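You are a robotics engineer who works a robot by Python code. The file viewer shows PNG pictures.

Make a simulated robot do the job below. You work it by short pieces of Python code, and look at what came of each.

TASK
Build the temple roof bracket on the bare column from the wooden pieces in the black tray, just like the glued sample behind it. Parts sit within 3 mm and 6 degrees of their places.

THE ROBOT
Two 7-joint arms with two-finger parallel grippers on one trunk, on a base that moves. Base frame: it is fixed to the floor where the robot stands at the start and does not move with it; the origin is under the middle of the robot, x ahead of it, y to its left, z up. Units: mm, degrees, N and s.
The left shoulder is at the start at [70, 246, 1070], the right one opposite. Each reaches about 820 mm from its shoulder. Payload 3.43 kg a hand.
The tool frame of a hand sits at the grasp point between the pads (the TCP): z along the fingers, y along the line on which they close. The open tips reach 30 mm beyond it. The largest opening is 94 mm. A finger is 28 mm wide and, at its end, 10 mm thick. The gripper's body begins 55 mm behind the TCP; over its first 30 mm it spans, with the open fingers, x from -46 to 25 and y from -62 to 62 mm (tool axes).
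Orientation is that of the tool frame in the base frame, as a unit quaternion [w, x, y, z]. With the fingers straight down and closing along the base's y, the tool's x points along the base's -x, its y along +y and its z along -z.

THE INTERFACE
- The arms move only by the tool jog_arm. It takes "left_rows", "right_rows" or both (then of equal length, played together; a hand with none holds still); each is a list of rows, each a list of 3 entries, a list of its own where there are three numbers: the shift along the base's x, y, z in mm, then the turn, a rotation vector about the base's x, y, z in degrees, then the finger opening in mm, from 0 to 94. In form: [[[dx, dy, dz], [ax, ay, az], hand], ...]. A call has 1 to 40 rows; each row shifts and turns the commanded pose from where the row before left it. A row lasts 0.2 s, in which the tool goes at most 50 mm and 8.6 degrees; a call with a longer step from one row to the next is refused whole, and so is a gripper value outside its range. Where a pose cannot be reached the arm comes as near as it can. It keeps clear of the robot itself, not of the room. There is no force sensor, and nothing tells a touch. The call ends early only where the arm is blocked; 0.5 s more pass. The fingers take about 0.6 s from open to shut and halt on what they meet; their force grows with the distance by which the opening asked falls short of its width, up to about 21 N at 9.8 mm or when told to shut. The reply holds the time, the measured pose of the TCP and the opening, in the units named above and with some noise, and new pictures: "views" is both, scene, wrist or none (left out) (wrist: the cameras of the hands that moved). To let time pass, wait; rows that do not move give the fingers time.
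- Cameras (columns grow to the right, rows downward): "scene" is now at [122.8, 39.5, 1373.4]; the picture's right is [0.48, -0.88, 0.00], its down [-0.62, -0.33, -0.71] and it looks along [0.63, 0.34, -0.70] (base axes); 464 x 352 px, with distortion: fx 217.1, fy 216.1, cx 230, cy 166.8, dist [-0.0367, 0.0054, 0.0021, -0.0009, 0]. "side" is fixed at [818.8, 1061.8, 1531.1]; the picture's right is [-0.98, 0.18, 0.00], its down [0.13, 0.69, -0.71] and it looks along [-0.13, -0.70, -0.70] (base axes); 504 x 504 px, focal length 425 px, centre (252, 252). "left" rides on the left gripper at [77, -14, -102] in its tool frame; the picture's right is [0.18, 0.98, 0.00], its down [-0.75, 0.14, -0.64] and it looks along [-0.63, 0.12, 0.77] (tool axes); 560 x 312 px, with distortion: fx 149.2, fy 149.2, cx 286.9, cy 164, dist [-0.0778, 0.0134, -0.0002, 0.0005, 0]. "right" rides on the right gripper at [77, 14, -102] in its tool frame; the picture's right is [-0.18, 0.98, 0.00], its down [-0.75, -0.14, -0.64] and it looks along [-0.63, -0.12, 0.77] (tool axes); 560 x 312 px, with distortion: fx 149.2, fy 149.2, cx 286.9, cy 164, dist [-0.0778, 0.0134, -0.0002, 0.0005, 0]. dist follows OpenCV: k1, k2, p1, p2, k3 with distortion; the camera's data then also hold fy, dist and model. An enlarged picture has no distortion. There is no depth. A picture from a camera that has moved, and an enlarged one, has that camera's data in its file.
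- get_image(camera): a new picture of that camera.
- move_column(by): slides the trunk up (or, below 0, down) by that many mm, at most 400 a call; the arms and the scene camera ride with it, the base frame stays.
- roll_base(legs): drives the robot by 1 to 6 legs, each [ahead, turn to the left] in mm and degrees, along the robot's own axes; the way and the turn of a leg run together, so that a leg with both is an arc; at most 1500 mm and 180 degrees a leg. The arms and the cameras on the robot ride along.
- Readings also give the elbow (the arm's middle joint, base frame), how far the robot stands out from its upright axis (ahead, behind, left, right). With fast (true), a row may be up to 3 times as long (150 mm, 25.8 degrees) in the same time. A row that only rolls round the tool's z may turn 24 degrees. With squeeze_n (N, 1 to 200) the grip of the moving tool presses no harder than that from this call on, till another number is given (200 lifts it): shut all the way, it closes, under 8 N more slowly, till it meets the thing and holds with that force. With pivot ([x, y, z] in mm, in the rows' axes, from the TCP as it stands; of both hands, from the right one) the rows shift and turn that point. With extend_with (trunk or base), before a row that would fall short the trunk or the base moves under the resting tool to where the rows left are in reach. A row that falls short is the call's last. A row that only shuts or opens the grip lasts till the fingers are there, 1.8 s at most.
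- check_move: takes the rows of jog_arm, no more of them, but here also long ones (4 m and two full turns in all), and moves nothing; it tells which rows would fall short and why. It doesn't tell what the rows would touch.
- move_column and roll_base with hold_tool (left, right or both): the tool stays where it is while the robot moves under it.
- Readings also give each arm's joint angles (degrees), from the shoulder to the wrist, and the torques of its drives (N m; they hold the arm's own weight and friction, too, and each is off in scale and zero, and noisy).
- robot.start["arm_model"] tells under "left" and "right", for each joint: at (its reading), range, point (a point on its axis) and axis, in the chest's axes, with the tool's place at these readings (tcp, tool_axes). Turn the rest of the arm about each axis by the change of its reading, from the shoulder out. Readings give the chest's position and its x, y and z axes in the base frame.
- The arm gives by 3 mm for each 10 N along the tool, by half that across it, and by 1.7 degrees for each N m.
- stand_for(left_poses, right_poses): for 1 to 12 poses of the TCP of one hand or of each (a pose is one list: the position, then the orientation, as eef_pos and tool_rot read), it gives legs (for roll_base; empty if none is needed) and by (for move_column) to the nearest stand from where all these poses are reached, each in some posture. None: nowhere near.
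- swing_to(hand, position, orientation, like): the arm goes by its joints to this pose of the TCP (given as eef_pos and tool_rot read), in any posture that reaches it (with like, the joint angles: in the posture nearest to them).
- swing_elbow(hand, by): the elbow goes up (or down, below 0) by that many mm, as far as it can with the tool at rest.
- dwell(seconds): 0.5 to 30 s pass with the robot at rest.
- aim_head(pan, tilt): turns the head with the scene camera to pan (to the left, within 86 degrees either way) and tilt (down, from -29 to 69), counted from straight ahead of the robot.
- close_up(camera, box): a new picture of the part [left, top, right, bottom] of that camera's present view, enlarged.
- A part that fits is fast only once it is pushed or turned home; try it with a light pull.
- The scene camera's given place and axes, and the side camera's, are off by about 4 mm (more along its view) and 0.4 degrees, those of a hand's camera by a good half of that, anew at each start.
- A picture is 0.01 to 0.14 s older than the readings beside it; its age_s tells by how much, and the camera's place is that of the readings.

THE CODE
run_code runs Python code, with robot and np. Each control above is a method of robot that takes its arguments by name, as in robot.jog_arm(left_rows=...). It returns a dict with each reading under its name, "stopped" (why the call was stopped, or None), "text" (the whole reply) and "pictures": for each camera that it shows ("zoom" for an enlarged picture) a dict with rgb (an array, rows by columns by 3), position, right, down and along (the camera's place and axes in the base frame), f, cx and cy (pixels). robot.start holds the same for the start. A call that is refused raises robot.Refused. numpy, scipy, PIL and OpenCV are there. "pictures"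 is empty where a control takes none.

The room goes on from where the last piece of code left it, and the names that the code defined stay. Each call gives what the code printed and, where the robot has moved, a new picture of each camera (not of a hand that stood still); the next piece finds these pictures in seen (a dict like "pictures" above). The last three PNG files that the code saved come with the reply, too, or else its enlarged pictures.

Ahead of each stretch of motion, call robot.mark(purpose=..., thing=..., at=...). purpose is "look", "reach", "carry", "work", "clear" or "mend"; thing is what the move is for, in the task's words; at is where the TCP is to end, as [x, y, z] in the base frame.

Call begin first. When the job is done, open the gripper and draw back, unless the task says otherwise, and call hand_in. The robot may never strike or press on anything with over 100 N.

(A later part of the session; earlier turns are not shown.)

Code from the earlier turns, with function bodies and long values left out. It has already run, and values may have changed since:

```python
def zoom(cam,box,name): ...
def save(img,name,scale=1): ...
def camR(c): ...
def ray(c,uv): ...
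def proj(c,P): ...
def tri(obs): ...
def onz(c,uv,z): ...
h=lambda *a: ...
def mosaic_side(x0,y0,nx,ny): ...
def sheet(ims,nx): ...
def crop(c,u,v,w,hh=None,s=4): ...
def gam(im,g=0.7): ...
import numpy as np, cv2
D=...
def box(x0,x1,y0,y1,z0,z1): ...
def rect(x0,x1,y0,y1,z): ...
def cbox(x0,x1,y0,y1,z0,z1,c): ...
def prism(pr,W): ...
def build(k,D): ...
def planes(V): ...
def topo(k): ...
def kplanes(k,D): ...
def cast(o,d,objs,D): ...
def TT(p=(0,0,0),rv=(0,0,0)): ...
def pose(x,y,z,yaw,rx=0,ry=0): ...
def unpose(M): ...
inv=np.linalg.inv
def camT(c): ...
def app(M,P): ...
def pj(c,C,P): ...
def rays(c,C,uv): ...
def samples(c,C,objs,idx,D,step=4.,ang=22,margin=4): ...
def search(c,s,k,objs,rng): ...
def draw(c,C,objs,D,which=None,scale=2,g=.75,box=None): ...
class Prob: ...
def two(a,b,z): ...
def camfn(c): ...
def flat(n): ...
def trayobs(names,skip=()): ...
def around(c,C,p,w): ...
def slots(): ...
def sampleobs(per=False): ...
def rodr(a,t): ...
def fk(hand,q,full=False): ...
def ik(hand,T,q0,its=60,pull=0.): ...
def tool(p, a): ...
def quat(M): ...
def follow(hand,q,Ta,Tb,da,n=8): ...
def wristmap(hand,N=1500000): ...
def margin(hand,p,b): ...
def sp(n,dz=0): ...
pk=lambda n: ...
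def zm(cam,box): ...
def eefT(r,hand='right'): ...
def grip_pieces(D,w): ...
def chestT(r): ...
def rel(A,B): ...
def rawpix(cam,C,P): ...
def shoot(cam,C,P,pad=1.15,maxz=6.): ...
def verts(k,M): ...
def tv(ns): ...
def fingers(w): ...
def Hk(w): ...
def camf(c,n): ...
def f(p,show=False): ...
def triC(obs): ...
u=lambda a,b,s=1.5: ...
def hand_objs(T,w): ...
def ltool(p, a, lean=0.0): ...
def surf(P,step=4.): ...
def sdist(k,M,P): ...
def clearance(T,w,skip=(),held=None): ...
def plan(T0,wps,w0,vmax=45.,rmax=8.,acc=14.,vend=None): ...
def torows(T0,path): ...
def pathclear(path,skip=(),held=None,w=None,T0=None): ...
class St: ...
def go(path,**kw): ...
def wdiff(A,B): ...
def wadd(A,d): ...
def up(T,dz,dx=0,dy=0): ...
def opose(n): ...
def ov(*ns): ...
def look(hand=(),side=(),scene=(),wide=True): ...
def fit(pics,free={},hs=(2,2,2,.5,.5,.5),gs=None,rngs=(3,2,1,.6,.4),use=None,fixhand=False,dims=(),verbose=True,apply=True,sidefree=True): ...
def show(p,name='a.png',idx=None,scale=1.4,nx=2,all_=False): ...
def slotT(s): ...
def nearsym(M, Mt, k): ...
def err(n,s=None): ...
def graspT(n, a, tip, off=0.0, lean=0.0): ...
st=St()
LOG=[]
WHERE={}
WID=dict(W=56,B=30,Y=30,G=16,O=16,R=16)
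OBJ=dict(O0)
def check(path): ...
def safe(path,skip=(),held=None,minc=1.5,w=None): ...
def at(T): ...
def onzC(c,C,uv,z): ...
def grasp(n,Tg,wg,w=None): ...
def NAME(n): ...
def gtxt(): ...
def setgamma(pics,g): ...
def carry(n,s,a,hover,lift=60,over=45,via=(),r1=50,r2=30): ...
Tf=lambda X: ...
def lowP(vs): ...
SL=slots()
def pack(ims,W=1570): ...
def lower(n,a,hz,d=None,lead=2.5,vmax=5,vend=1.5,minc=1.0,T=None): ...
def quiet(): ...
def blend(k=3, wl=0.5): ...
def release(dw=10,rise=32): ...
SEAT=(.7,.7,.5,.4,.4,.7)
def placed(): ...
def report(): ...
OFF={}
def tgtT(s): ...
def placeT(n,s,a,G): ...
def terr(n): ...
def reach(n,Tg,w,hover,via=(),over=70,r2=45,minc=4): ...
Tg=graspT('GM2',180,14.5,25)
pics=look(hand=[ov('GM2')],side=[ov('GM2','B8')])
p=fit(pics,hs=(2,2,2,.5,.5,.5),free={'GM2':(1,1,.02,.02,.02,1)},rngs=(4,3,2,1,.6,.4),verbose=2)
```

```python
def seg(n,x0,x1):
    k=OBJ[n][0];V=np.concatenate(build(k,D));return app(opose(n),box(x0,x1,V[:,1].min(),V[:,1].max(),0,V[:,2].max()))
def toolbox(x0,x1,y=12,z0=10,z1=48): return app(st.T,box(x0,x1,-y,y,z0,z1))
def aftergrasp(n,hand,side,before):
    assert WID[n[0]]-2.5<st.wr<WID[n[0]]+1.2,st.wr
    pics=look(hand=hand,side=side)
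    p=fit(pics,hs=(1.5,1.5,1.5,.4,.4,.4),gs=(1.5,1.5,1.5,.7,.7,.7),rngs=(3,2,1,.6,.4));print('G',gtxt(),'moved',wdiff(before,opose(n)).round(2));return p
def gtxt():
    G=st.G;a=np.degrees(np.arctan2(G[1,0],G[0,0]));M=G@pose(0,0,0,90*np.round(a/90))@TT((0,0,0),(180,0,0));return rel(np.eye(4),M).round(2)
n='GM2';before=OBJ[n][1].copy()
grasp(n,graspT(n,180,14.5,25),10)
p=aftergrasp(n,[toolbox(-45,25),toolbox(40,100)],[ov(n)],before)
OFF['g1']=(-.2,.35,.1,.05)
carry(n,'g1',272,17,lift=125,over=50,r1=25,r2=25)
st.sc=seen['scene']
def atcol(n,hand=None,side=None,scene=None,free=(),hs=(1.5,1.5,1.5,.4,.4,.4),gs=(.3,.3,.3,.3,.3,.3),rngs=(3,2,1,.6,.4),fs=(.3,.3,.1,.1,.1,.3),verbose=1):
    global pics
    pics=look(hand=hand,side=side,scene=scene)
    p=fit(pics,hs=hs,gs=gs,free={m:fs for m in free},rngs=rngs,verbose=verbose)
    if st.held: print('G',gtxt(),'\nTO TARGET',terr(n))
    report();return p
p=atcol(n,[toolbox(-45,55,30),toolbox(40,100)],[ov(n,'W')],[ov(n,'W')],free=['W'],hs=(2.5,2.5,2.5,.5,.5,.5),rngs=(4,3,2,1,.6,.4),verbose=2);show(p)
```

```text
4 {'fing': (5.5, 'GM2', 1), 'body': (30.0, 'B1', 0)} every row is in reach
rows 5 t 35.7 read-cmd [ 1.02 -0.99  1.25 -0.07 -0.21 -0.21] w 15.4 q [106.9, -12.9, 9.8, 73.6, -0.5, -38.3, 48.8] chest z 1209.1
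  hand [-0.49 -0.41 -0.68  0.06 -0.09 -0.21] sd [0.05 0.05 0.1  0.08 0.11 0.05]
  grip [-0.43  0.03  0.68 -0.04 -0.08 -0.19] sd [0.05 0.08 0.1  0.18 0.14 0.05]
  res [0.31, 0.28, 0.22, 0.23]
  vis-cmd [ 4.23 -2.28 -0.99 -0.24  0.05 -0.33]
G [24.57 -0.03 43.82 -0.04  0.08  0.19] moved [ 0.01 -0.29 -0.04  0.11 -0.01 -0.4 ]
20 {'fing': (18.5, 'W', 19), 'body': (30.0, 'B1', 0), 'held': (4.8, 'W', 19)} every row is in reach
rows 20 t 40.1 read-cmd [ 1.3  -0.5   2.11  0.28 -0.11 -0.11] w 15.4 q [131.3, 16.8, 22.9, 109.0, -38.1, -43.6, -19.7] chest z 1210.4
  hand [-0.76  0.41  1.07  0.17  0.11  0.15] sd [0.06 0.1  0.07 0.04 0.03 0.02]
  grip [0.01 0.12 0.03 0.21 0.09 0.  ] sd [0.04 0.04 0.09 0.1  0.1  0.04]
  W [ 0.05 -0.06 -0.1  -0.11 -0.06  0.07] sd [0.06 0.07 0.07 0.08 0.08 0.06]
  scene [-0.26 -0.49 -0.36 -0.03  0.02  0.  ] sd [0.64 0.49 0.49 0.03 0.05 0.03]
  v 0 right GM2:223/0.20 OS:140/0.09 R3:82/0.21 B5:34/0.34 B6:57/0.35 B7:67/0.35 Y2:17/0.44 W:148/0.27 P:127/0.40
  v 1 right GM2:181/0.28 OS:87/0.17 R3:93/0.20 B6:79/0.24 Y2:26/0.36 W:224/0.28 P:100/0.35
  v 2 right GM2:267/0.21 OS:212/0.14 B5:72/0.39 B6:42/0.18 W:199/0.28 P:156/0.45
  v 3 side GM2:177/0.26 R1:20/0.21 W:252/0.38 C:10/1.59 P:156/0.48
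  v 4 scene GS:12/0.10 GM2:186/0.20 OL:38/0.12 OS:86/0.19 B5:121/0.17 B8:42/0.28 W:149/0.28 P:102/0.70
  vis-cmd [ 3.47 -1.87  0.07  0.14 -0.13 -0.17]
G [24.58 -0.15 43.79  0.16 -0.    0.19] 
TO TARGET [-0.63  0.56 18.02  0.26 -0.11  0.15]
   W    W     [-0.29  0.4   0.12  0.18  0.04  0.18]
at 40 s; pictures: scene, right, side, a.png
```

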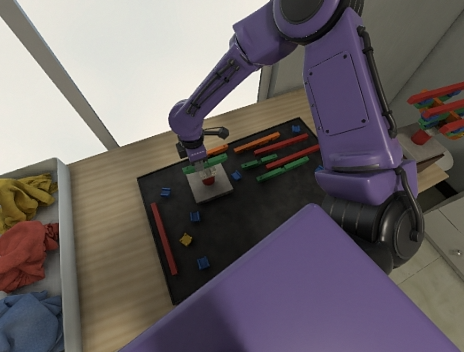

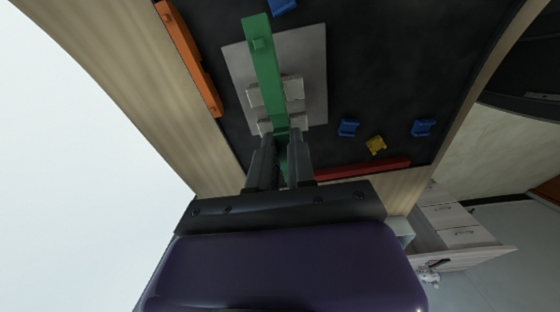

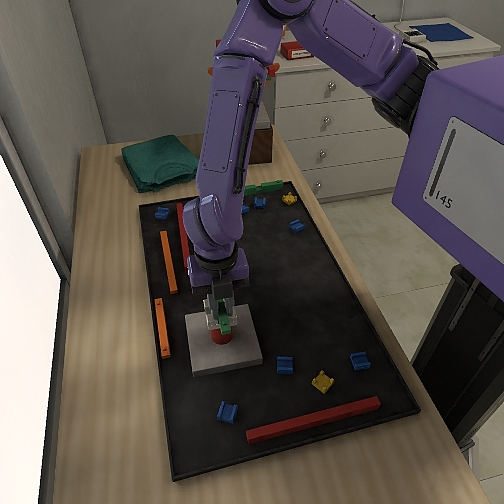

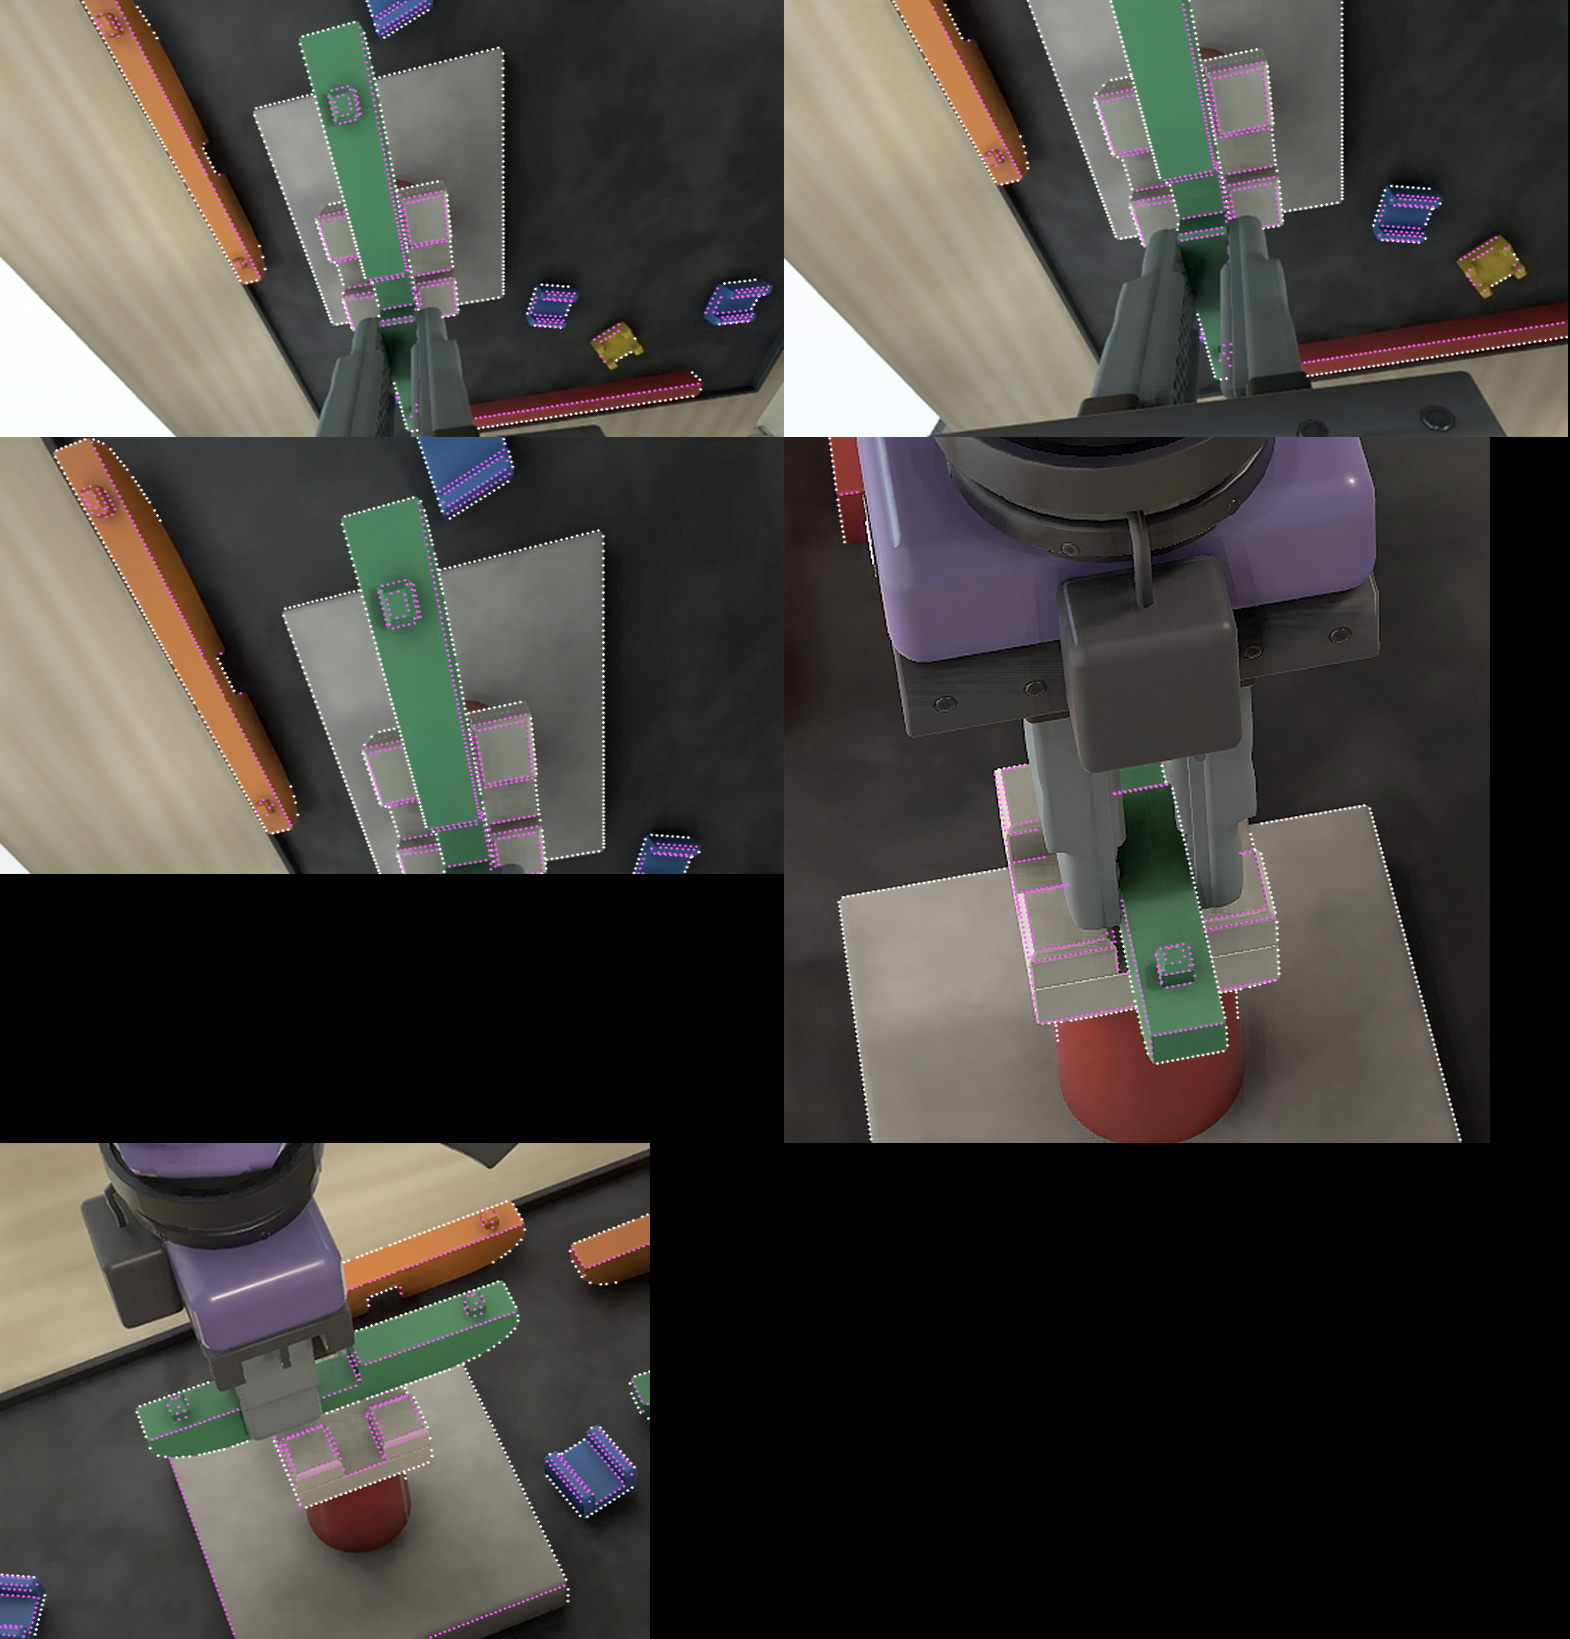

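```python
def offs(rad=130):
    L=[]
    for c,T,e,hd in LOG[::-1]:
        d=wdiff(c,st.cmd)
        if np.linalg.norm(d[:3])>rad or np.linalg.norm(d[3:])>25:continue
        if not any(np.abs(c-x[0]).max()<1e-6 for x in L): L.append((c,wdiff(c,T)))
    return np.array([x[1] for x in L])
def blend(wl=.6,k=6):
    o=offs()[:k]
    if len(o)>1:
        w=.7**np.arange(len(o)-1);off=wl*o[0]+(1-wl)*(w@o[1:])/w.sum();off[2]=.8*o[0,2]+.2*o[1,2]
        st.T=wadd(st.cmd,off)
print(offs())
blend();lower(n,272,10.8,lead=99)
H1=lambda:([toolbox(-20,50,28,20,50),toolbox(45,100,12,14,30)],[ov(n,'W')],[ov(n,'W')])
p=atcol(n,*H1(),free=['W'],hs=(1,1,1,.3,.3,.3),gs=(.1,)*6,rngs=(2,1,.6,.4));quiet()
```

```text
[[ 3.475 -1.874  0.074  0.137 -0.132 -0.174]
 [ 3.527 -0.764 -0.148 -0.133  0.062  0.11 ]
 [ 2.902 -1.296  0.468  0.267 -0.     0.096]
 [ 2.938 -1.822 -0.555  0.084 -0.272 -0.171]
 [ 3.562 -1.82  -0.862  0.045 -0.016  0.13 ]
 [ 3.266 -0.906 -0.851 -0.154 -0.115 -0.018]]
{'fing': (12.4, 'W', 3), 'body': (30.0, 'B1', 0), 'held': (0.4, 'W', 3)}
rows 4 t 41.1 read-cmd [ 0.52 -0.81  1.6   0.1  -0.1  -0.03] w 15.4 q [130.0, 16.2, 22.7, 108.1, -38.2, -43.3, -19.8] chest z 1210.3
  hand [ 0.5   0.07  0.21 -0.01 -0.01  0.07] sd [0.05 0.08 0.07 0.03 0.02 0.02]
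  grip [-0.   -0.02  0.01  0.01 -0.01  0.03] sd [0.03 0.03 0.06 0.07 0.07 0.03]
  W [ 0.02 -0.03 -0.03 -0.06 -0.05 -0.04] sd [0.06 0.06 0.07 0.08 0.08 0.06]
  scene [-0.17 -0.35 -0.26 -0.01  0.02 -0.  ] sd [0.63 0.48 0.48 0.03 0.04 0.03]
  res [0.22, 0.24, 0.25, 0.42, 0.24]
  vis-cmd [ 3.89 -1.55  0.24  0.08 -0.11 -0.01]
G [24.58 -0.13 43.78  0.18  0.01  0.16] 
TO TARGET [ 0.53  0.04 11.02 -0.02 -0.02  0.1 ]
   W    W     [-0.27  0.37  0.1   0.13 -0.01  0.14]
at 41 s; pictures: scene, right, side, a.png
```

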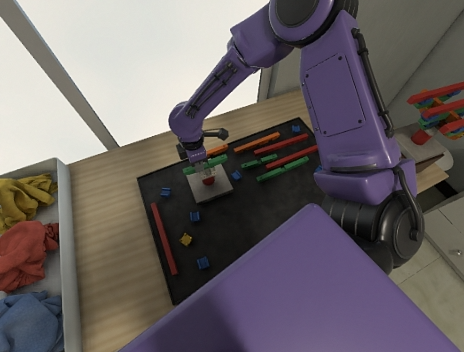

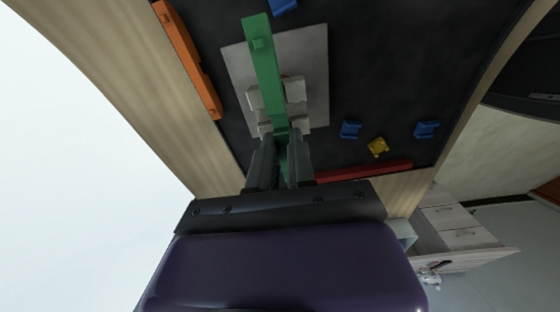

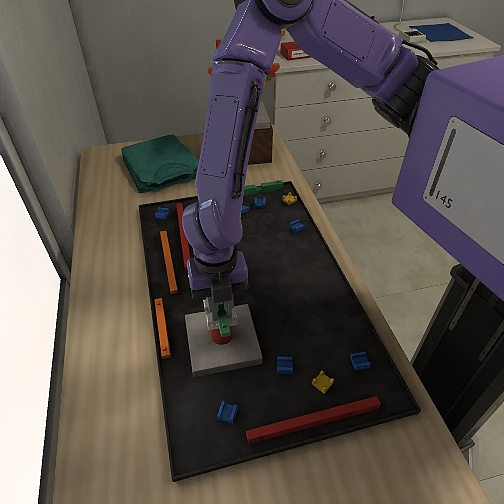

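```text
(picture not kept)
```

```python
blend(.7);lower(n,272,-0.4,lead=2.5)
p=atcol(n,*H1(),free=['W'],hs=(1,1,1,.3,.3,.3),gs=(.2,)*6,rngs=(2,1,.6,.4));show(p,idx=[1,3,4],scale=1)
```

```text
{'fing': (1.3, 'W', 4), 'body': (30.0, 'B1', 0), 'held': (-0.5, 'W', 4)}
rows 5 t 42.4 read-cmd [-0.49 -1.02  3.38 -0.09 -0.11  0.06] w 15.4 q [128.5, 15.4, 22.2, 107.6, -39.2, -41.6, -19.7] chest z 1210.4
  hand [-0.56 -0.13  0.32 -0.17 -0.    0.11] sd [0.05 0.08 0.06 0.04 0.02 0.02]
  grip [-0.02  0.02 -0.03 -0.02  0.02  0.01] sd [0.04 0.04 0.08 0.1  0.09 0.03]
  W [-0.13  0.   -0.01 -0.07 -0.04 -0.02] sd [0.06 0.07 0.07 0.08 0.08 0.06]
  scene [ 0.01 -0.12 -0.23 -0.   -0.01 -0.01] sd [0.65 0.51 0.51 0.04 0.05 0.03]
  res [0.24, 0.28, 0.28, 0.4, 0.25]
  vis-cmd [ 3.16 -1.65  0.53 -0.1  -0.1   0.09]
G [24.57 -0.15 43.82  0.16 -0.01  0.16] 
TO TARGET [-0.49 -0.22 -0.03 -0.15  0.02  0.12]
   W    W     [-0.4   0.37  0.09  0.06 -0.05  0.13]
at 42 s; pictures: scene, right, side, a.png
```

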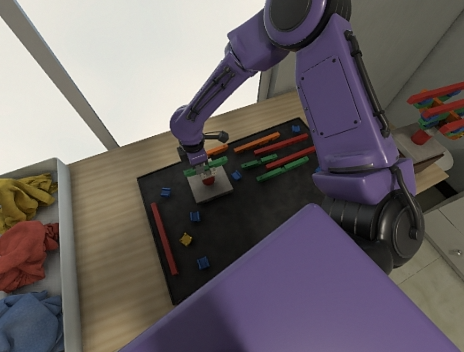

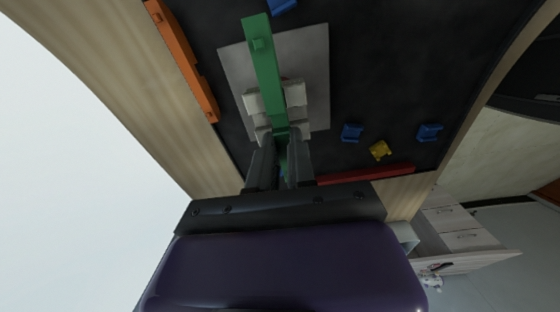

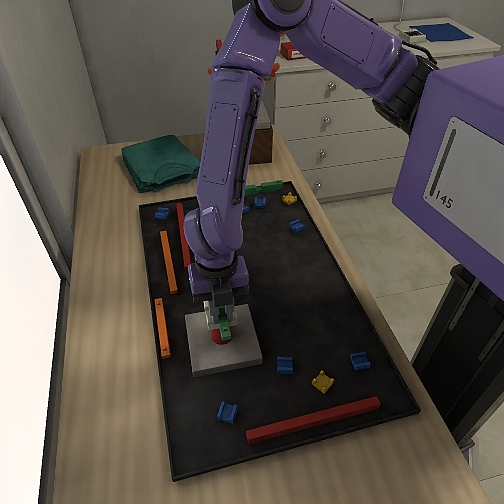

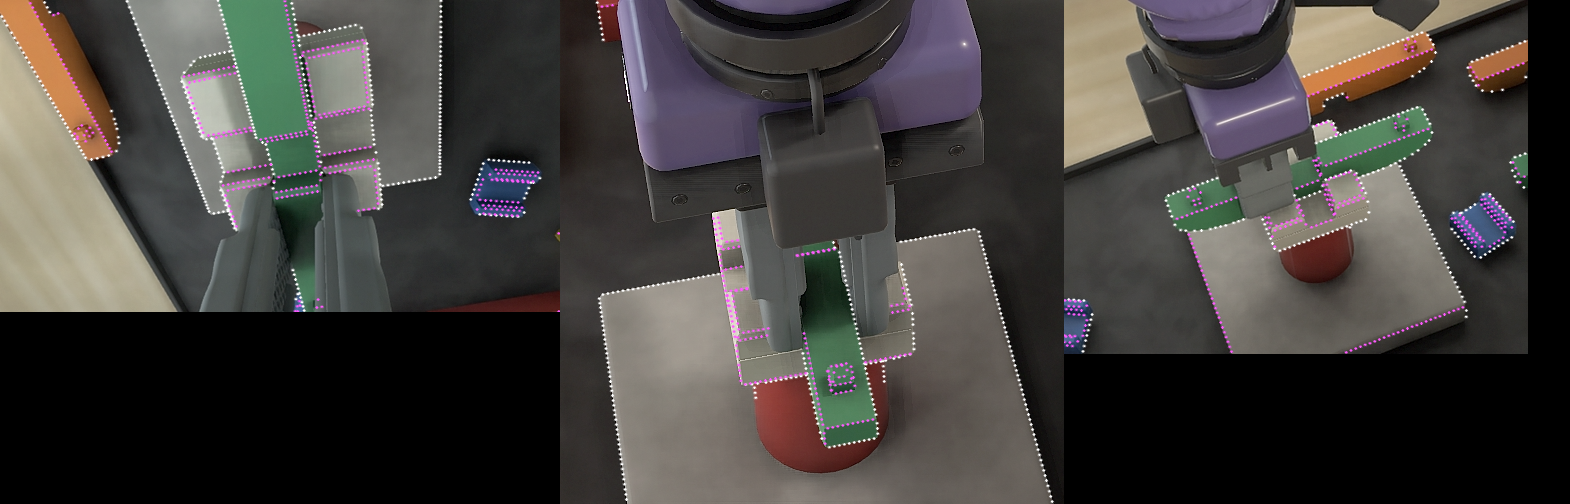

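```python
release(10,24)
p=atcol(n,[toolbox(-20,50,28,40,75),toolbox(45,100,12,38,55)],[ov(n,'W')],[ov(n,'W')],free=['W',n],fs=(.5,.5,.3,.3,.3,.5))
assert np.abs(err(n)).max()<1.2
n='OS';Tg=graspT(n,274,14.5,27)
reach(n,Tg,28,20,via=[(up(st.T,8,60,-10),30)],over=110,r2=45)
pics=look(hand=[toolbox(-50,40,15,35,65),toolbox(40,105,15,35,65)],side=[ov(n)])
p=fit(pics,hs=(2,2,2,.5,.5,.5),free={n:(1,1,.02,.02,.02,1)},rngs=(4,3,2,1,.6,.4));show(p,all_=True,scale=1)
print(wdiff(st.T,graspT(n,274,14.5,27)))
```

```text
{'fing': (1.6, 'W', 0), 'body': (30.0, 'B1', 0)}
rows 5 t 44.1 read-cmd [-0.09  0.38  2.58 -0.09 -0.11  0.06] w 26.4 q [131.6, 17.3, 23.5, 108.8, -38.0, -45.4, -18.9] chest z 1210.6
  hand [ 0.16  0.39 -0.87 -0.03 -0.05  0.01] sd [0.05 0.11 0.07 0.04 0.03 0.02]
  GM2 [-0.07 -0.15  0.02  0.18 -0.12  0.02] sd [0.04 0.08 0.1  0.07 0.1  0.03]
  W [ 0.02 -0.08 -0.16 -0.08 -0.11 -0.03] sd [0.08 0.09 0.1  0.12 0.13 0.06]
  scene [-0.07 -0.19 -0.52 -0.01  0.02 -0.  ] sd [0.66 0.51 0.5  0.04 0.05 0.03]
  res [0.24, 0.29, 0.27, 0.44, 0.26]
  vis-cmd [ 3.32 -1.27 -0.34 -0.13 -0.15  0.11]
   W    W     [-0.38  0.29 -0.07 -0.03 -0.16  0.1 ]
   GM2  g1    [-0.77 -0.02  0.09  0.02 -0.11  0.18]
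9 {'fing': (10.5, 'OS', 8), 'body': (30.0, 'B1', 0)} every row is in reach
rows 9 t 46.4 read-cmd [ 0.79  0.1   0.72  0.29 -0.22 -0.04] w 27.5 q [104.0, 20.9, 26.8, 73.2, -34.9, -50.3, -40.2] chest z 1208.2
  hand [ 0.53  0.09 -1.25  0.04 -0.23 -0.21] sd [0.12 0.14 0.12 0.14 0.13 0.05]
  OS [ 0.02 -0.05 -0.   -0.   -0.    0.02] sd [0.05 0.07 0.02 0.02 0.02 0.06]
  res [0.22, 0.24, 0.15, 0.11]
  vis-cmd [ 3.86 -1.18 -1.58 -0.09 -0.38 -0.11]
[ -0.527  -0.138 -18.756  -0.036   0.226   0.238]
at 46 s; pictures: scene, right, side, a.png
```

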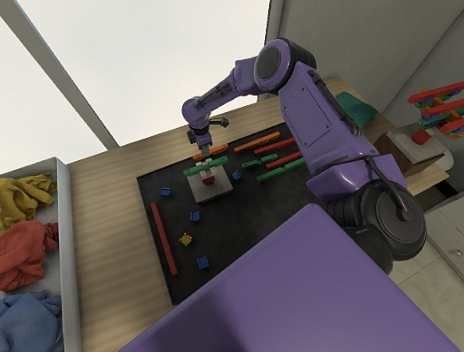

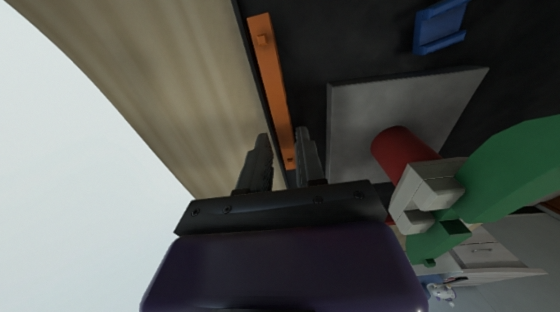

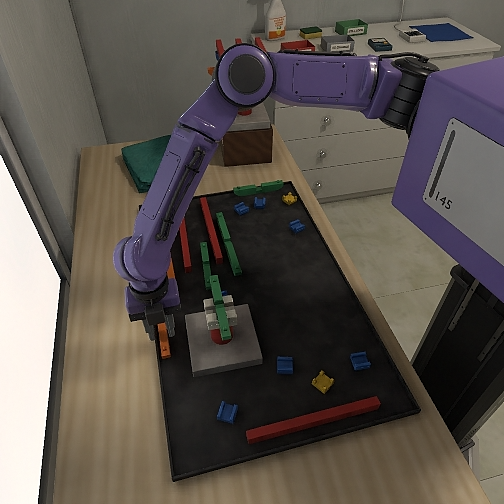

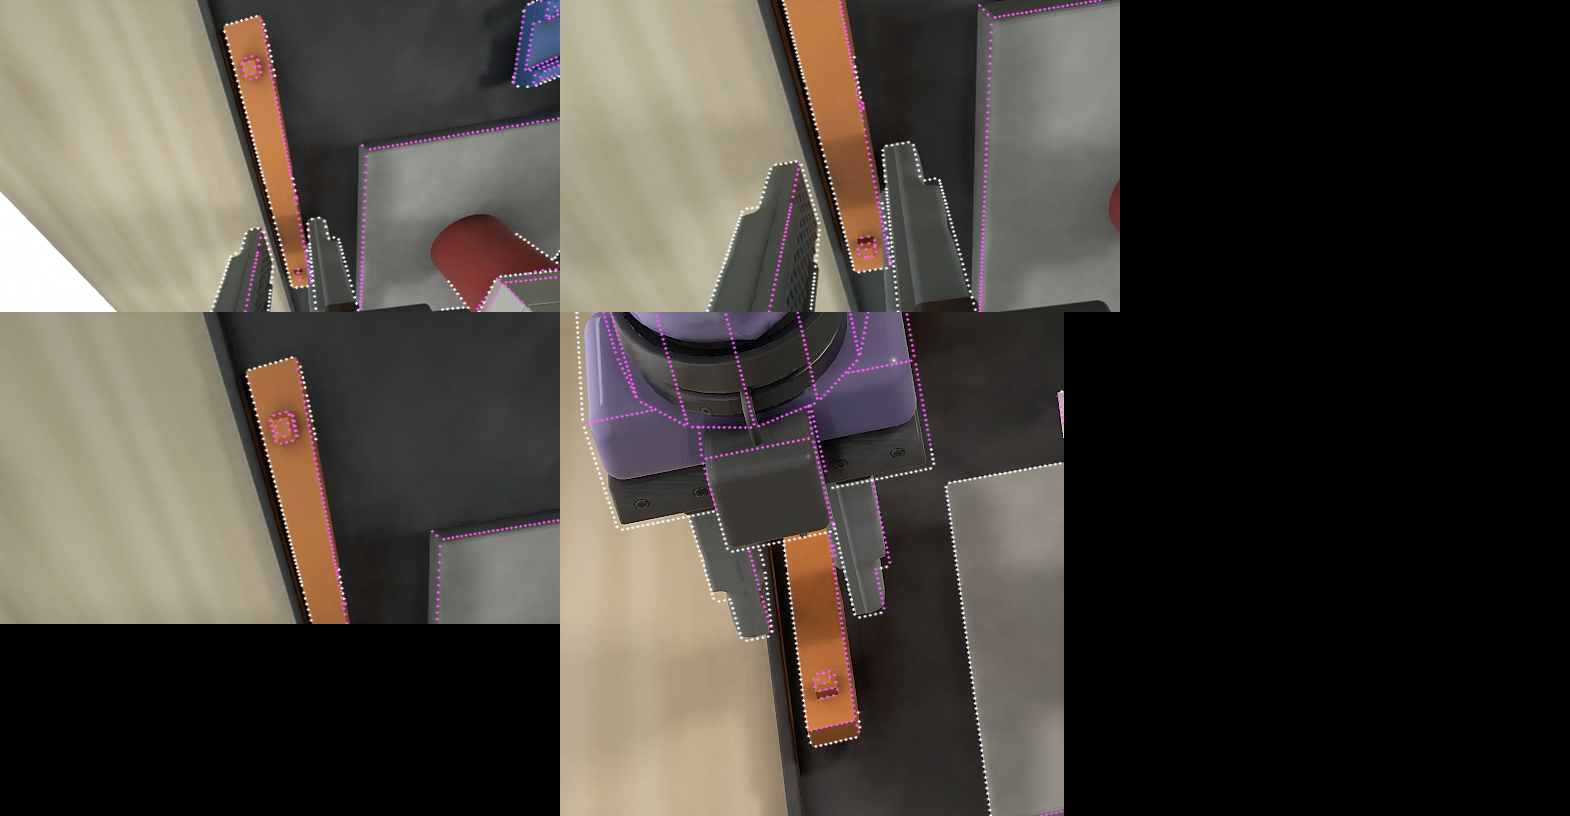

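```python
before=OBJ[n][1].copy()
grasp(n,graspT(n,274,14.5,27),10)
p=aftergrasp(n,[toolbox(-45,25),toolbox(40,105)],[ov(n)],before)
OFF['o1']=(-.6,.1,.1,.1)
carry(n,'o1',182,27.5,lift=148,over=52,r1=25,r2=20)
H2=lambda:([toolbox(-20,55,45,20,60),toolbox(45,105,12,14,30)],[ov(n,'W','GM2')],[ov(n,'W','GM2')])
p=atcol(n,*H2(),free=['W','GM2'],hs=(2.5,2.5,2.5,.5,.5,.5),rngs=(4,3,2,1,.6,.4),verbose=2);show(p)
```

```text
4 {'fing': (5.7, 'OS', 1), 'body': (30.0, 'B1', 0)} every row is in reach
rows 5 t 48.0 read-cmd [ 1.71 -1.26  2.28  0.47  0.05  0.21] w 15.6 q [101.1, 20.6, 27.3, 70.8, -34.7, -49.7, -41.9] chest z 1208.2
  hand [ 0.1  -1.22  1.66  0.03  0.07  0.1 ] sd [0.14 0.19 0.33 0.24 0.23 0.09]
  grip [ 1.11 -0.08 -1.31  0.09  0.19 -0.21] sd [0.06 0.07 0.2  0.19 0.19 0.04]
  res [0.17, 0.31, 0.12, 0.12]
  vis-cmd [ 3.96 -2.4   0.08 -0.05 -0.31 -0.01]
G [25.89 -0.08 45.81 -0.09  0.19  0.21] moved [ 0.1  -0.08  0.34 -0.16  0.14 -0.11]
21 {'fing': (19.3, 'GM2', 20), 'body': (30.0, 'B1', 0), 'held': (3.8, 'GM2', 20)} every row is in reach
rows 21 t 52.6 read-cmd [-1.8   0.46  0.74 -0.11 -0.2   0.11] w 14.9 q [136.9, 2.5, 8.8, 106.5, -6.0, -36.3, 39.7] chest z 1209.1
  hand [-1.1   0.79 -0.85  0.23 -0.13  0.08] sd [0.05 0.07 0.06 0.02 0.03 0.01]
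  GM2 [ 0.1  -0.11  0.   -0.04  0.01  0.01] sd [0.04 0.06 0.07 0.06 0.08 0.03]
  grip [ 0.05 -0.05  0.43 -0.58  0.01  0.11] sd [0.04 0.05 0.11 0.1  0.09 0.05]
  W [ 0.02 -0.18 -0.02  0.05  0.05  0.1 ] sd [0.06 0.07 0.07 0.08 0.08 0.07]
  scene [ 0.49 -1.15  0.11 -0.07 -0.04 -0.02] sd [0.61 0.53 0.59 0.04 0.04 0.04]
  v 0 right GL:59/0.31 GS:86/0.13 GM2:163/0.15 OL:72/0.11 OS:193/0.24 R1:62/0.16 R2:35/0.31 R3:84/0.17 B1:14/0.14 B5:82/0.42 B8:71/0.23 W:108/0.57 P:99/0.45
  v 1 right GL:9/0.11 GS:89/0.12 GM2:272/0.18 OL:89/0.06 OS:182/0.31 R1:33/0.11 B5:134/0.19 B8:52/0.07 W:181/0.54 P:82/0.43
  v 2 right GL:64/0.39 GS:124/0.11 GM2:213/0.18 OS:240/0.24 R2:32/0.12 B5:110/0.22 B6:6/1.11 B8:48/0.16 W:134/0.51 P:122/0.65
  v 3 side GL:65/0.22 GM2:217/0.20 OL:47/0.11 OS:356/0.30 B5:5/0.57 W:268/0.33 C:8/1.49 P:168/0.45
  v 4 scene GS:15/0.18 GM2:191/0.20 OL:40/0.14 OS:119/0.17 B5:119/0.20 B8:20/0.31 W:131/0.37 P:69/0.69
  vis-cmd [ 2.86 -1.61 -0.77 -0.08 -0.07  0.06]
G [25.84 -0.14 45.38  0.5   0.21  0.1 ] 
TO TARGET [-0.91  0.92 27.01 -0.36 -0.13  0.18]
   W    W     [-0.36  0.11 -0.09  0.02 -0.11  0.2 ]
   GM2  g1    [-0.68 -0.14  0.09 -0.02 -0.1   0.19]
at 53 s; pictures: scene, right, side, a.png
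```

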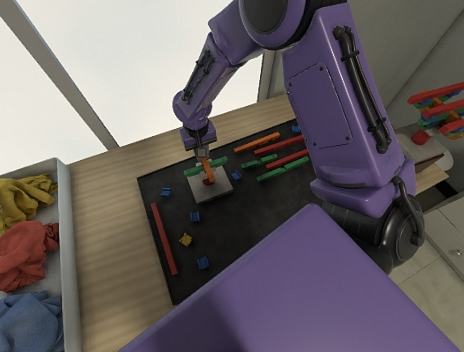

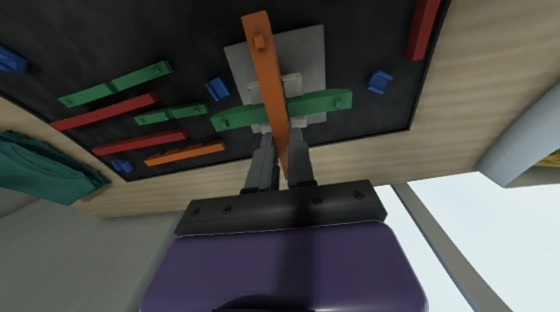

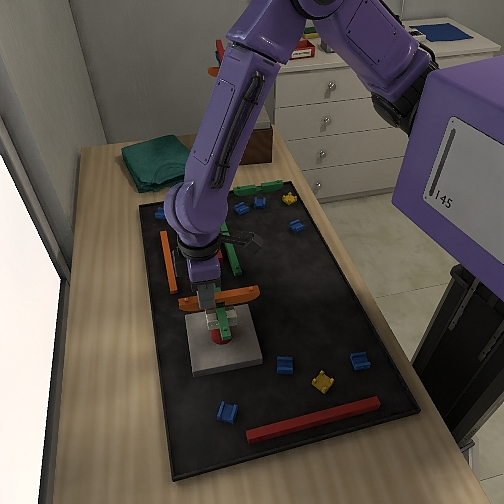

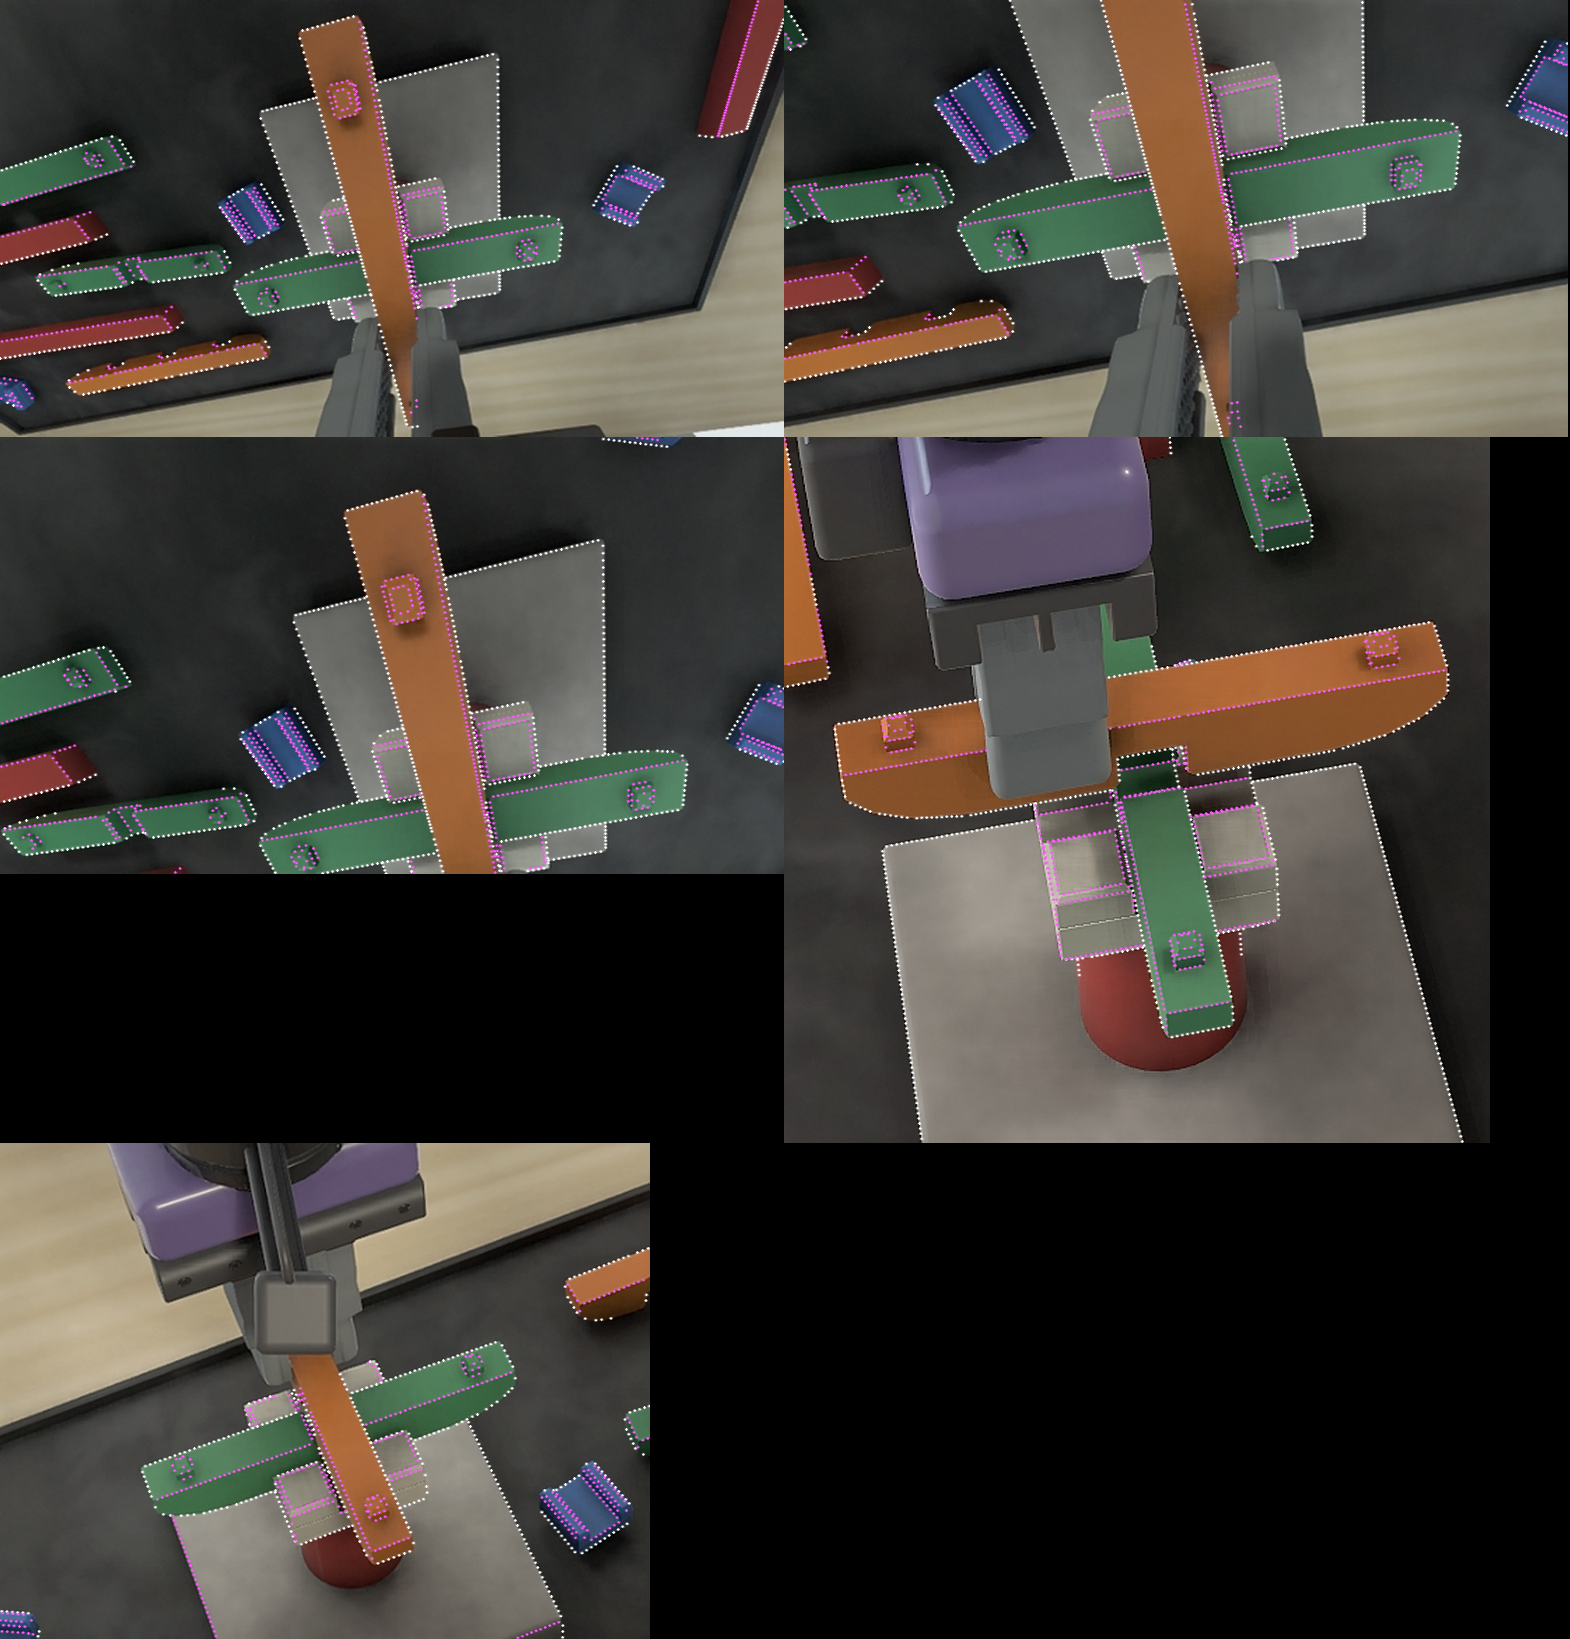

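```python
OFF['o1']=(-.6,0,.1,.1)
def level(T,k=.3):
    # take out only part of a small tilt, it is within the measuring noise
    d=wdiff(st.T,T);M=wadd(st.T,np.r_[d[:3],k*d[3:5],d[5]]);return M
def lower(n,a,hz,lead=2.5,vmax=5,vend=1.5,minc=0.8,gain=1.,kt=.5):
    Tp=placeT(n,WHERE[n],a,st.G);Mo=Tp@st.G;cur=st.T@st.G;d=wdiff(cur,Mo)
    d[:2]*=gain;d[5]*=gain;d[3:5]*=kt
    Tp=wadd(cur,d)@inv(st.G)
    h0=-d[2]
    wps=([(up(Tp,h0-lead),st.w,1.0)] if h0-lead>hz+1 else [])+[(up(Tp,hz),st.w,0)]
    path=plan(st.T,wps,st.w,vmax=vmax,rmax=2,acc=2.5,vend=vend)
    c=pathclear(path,held=(n,st.G),w=st.wr);print(c);assert c['fing'][0]>=minc and c['body'][0]>3
    robot.mark(purpose='carry',thing=NAME(n),at=at(Tp))
    go(path)
lower(n,182,13.5,lead=3,gain=.85)
p=atcol(n,*H2(),free=['W','GM2'],hs=(1,1,1,.3,.3,.3),gs=(.1,)*6,rngs=(2,1,.6,.4));quiet()
```

```text
{'fing': (4.8, 'GM2', 5), 'body': (30.0, 'B1', 0), 'held': (0.5, 'GM2', 2)}
rows 6 t 54.4 read-cmd [-0.46 -1.79  2.38 -0.28 -0.38  0.26] w 14.9 q [134.9, 2.4, 8.3, 105.8, -6.7, -34.6, 39.0] chest z 1209.1
  hand [ 0.01 -1.04  0.49 -0.23 -0.11  0.2 ] sd [0.05 0.06 0.06 0.02 0.03 0.01]
  GM2 [ 0.    0.09 -0.01  0.02 -0.01  0.02] sd [0.04 0.06 0.07 0.06 0.08 0.03]
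  grip [-0.02 -0.03 -0.17 -0.06 -0.02  0.03] sd [0.04 0.04 0.07 0.07 0.07 0.04]
  W [-0.03  0.11  0.02  0.05  0.04 -0.02] sd [0.06 0.07 0.07 0.08 0.08 0.07]
  scene [-0.29 -0.74 -0.47 -0.04  0.03 -0.  ] sd [0.59 0.53 0.54 0.04 0.04 0.03]
  res [0.23, 0.2, 0.24, 0.32, 0.23]
  vis-cmd [ 2.87 -2.65 -0.28 -0.3  -0.18  0.27]
G [25.86 -0.17 45.54  0.55  0.19  0.07] 
TO TARGET [-0.1  -1.19 13.78 -0.47 -0.19  0.26]
   W    W     [-0.38  0.23 -0.07  0.07 -0.07  0.18]
   GM2  g1    [-0.68 -0.05  0.08  0.   -0.11  0.21]
at 54 s; pictures: scene, right, side, a.png
```

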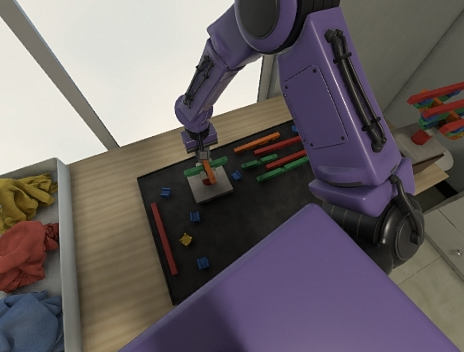

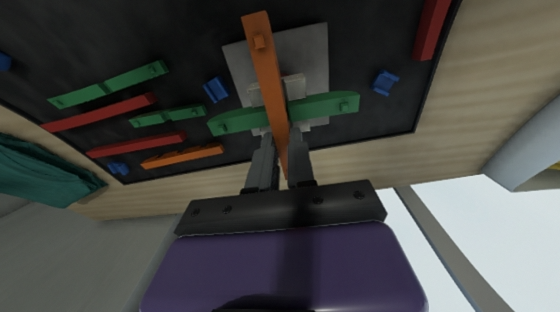

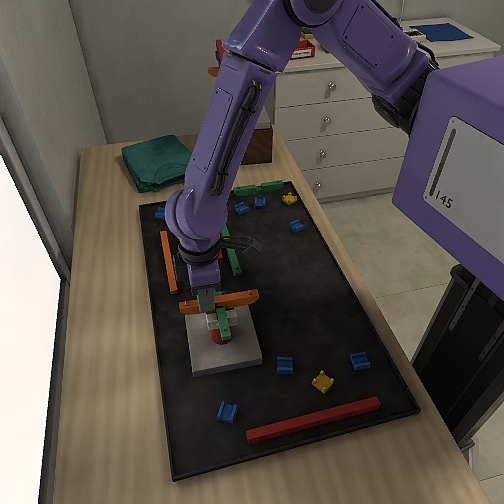

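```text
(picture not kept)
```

```python
blend(.6);lower(n,182,7.5,lead=1.8,vmax=3)
p=atcol(n,*H2(),free=['W','GM2'],hs=(1,1,1,.3,.3,.3),gs=(.1,)*6,rngs=(2,1,.6,.4));quiet()
```

```text
{'fing': (3.9, 'GM2', 1), 'body': (30.0, 'B1', 0), 'held': (0.3, 'W', 1)}
rows 4 t 55.7 read-cmd [ 0.87 -0.14  2.81 -0.25  0.12  0.1 ] w 14.9 q [133.6, 2.5, 8.4, 104.8, -6.3, -34.7, 39.1] chest z 1209.0
  hand [ 1.12  0.47  0.59 -0.1   0.33 -0.25] sd [0.05 0.06 0.06 0.02 0.03 0.01]
  GM2 [ 0.61  0.22 -0.03  0.02 -0.01 -0.4 ] sd [0.04 0.06 0.07 0.05 0.08 0.03]
  grip [-0.01 -0.01 -0.1   0.04  0.03  0.03] sd [0.04 0.04 0.07 0.07 0.07 0.04]
  W [-0.03  0.   -0.    0.02  0.04  0.  ] sd [0.06 0.07 0.07 0.08 0.08 0.07]
  scene [-0.17 -0.6  -0.26 -0.04  0.01 -0.03] sd [0.6  0.54 0.54 0.04 0.04 0.03]
  res [0.21, 0.21, 0.24, 0.27, 0.25]
  vis-cmd [ 3.99 -1.76  0.21 -0.31  0.19 -0.06]
G [25.87 -0.18 45.64  0.51  0.22  0.05] 
TO TARGET [ 0.86  0.46  8.14 -0.23  0.29 -0.22]
   W    W     [-0.41  0.23 -0.07  0.1  -0.04  0.18]
   GM2  g1    [-0.05  0.15  0.05  0.02 -0.12 -0.19]
at 56 s; pictures: scene, right, side, a.png
```

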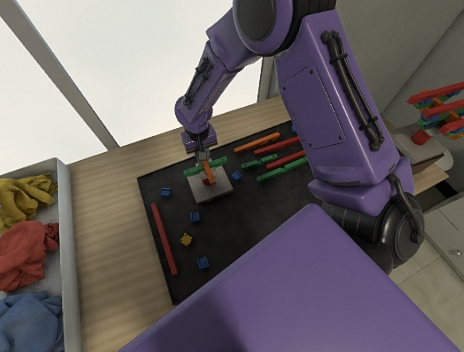

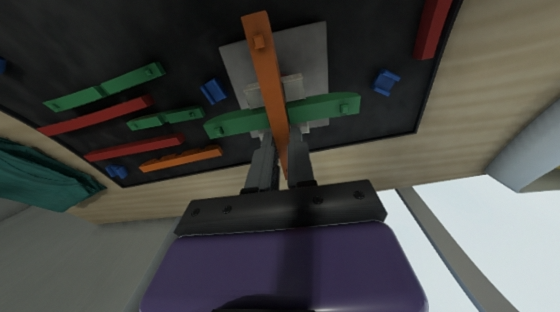

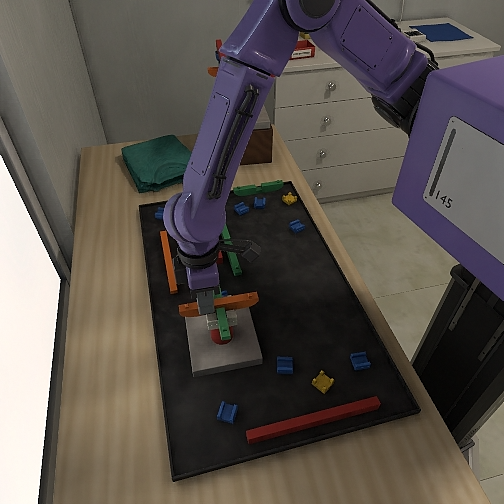

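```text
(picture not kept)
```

```python
OFF['o1']=(-.2,.15,.05,0)
blend(.5);lower(n,182,-0.6,lead=99,vmax=4)
p=atcol(n,*H2(),free=['W','GM2'],hs=(1,1,1,.3,.3,.3),gs=(.15,)*6,rngs=(2,1,.6,.4));show(p,idx=[1,3,4],scale=1)
```

```text
{'fing': (3.1, 'W', 4), 'body': (30.0, 'B1', 0), 'held': (-0.5, 'W', 4)}
rows 5 t 56.9 read-cmd [ 0.14  0.73  3.11 -0.34  0.06  0.1 ] w 14.9 q [132.3, 2.2, 8.3, 104.3, -6.6, -33.7, 38.9] chest z 1209.1
  hand [ 0.38  0.77  0.76 -0.12  0.2  -0.12] sd [0.04 0.06 0.07 0.02 0.03 0.01]
  GM2 [ 0.03  0.24 -0.02 -0.02 -0.04 -0.14] sd [0.04 0.06 0.07 0.05 0.08 0.03]
  grip [-0.03 -0.04 -0.15  0.07  0.06 -0.04] sd [0.04 0.05 0.09 0.09 0.08 0.04]
  W [-0.09  0.17  0.01 -0.01  0.01 -0.33] sd [0.06 0.07 0.07 0.08 0.08 0.06]
  scene [ 0.36 -0.63 -0.14 -0.04 -0.03 -0.02] sd [0.61 0.55 0.52 0.04 0.04 0.03]
  res [0.2, 0.2, 0.21, 0.27, 0.26]
  vis-cmd [ 3.8  -1.23  0.87 -0.38  0.23 -0.06]
G [25.91 -0.22 45.8   0.45  0.28  0.09] 
TO TARGET [ 0.21  0.68  0.1  -0.14  0.32 -0.16]
   W    W     [-0.5   0.41 -0.06  0.08 -0.03 -0.15]
   GM2  g1    [-0.01  0.39  0.03 -0.   -0.16 -0.32]
at 57 s; pictures: scene, right, side, a.png
```

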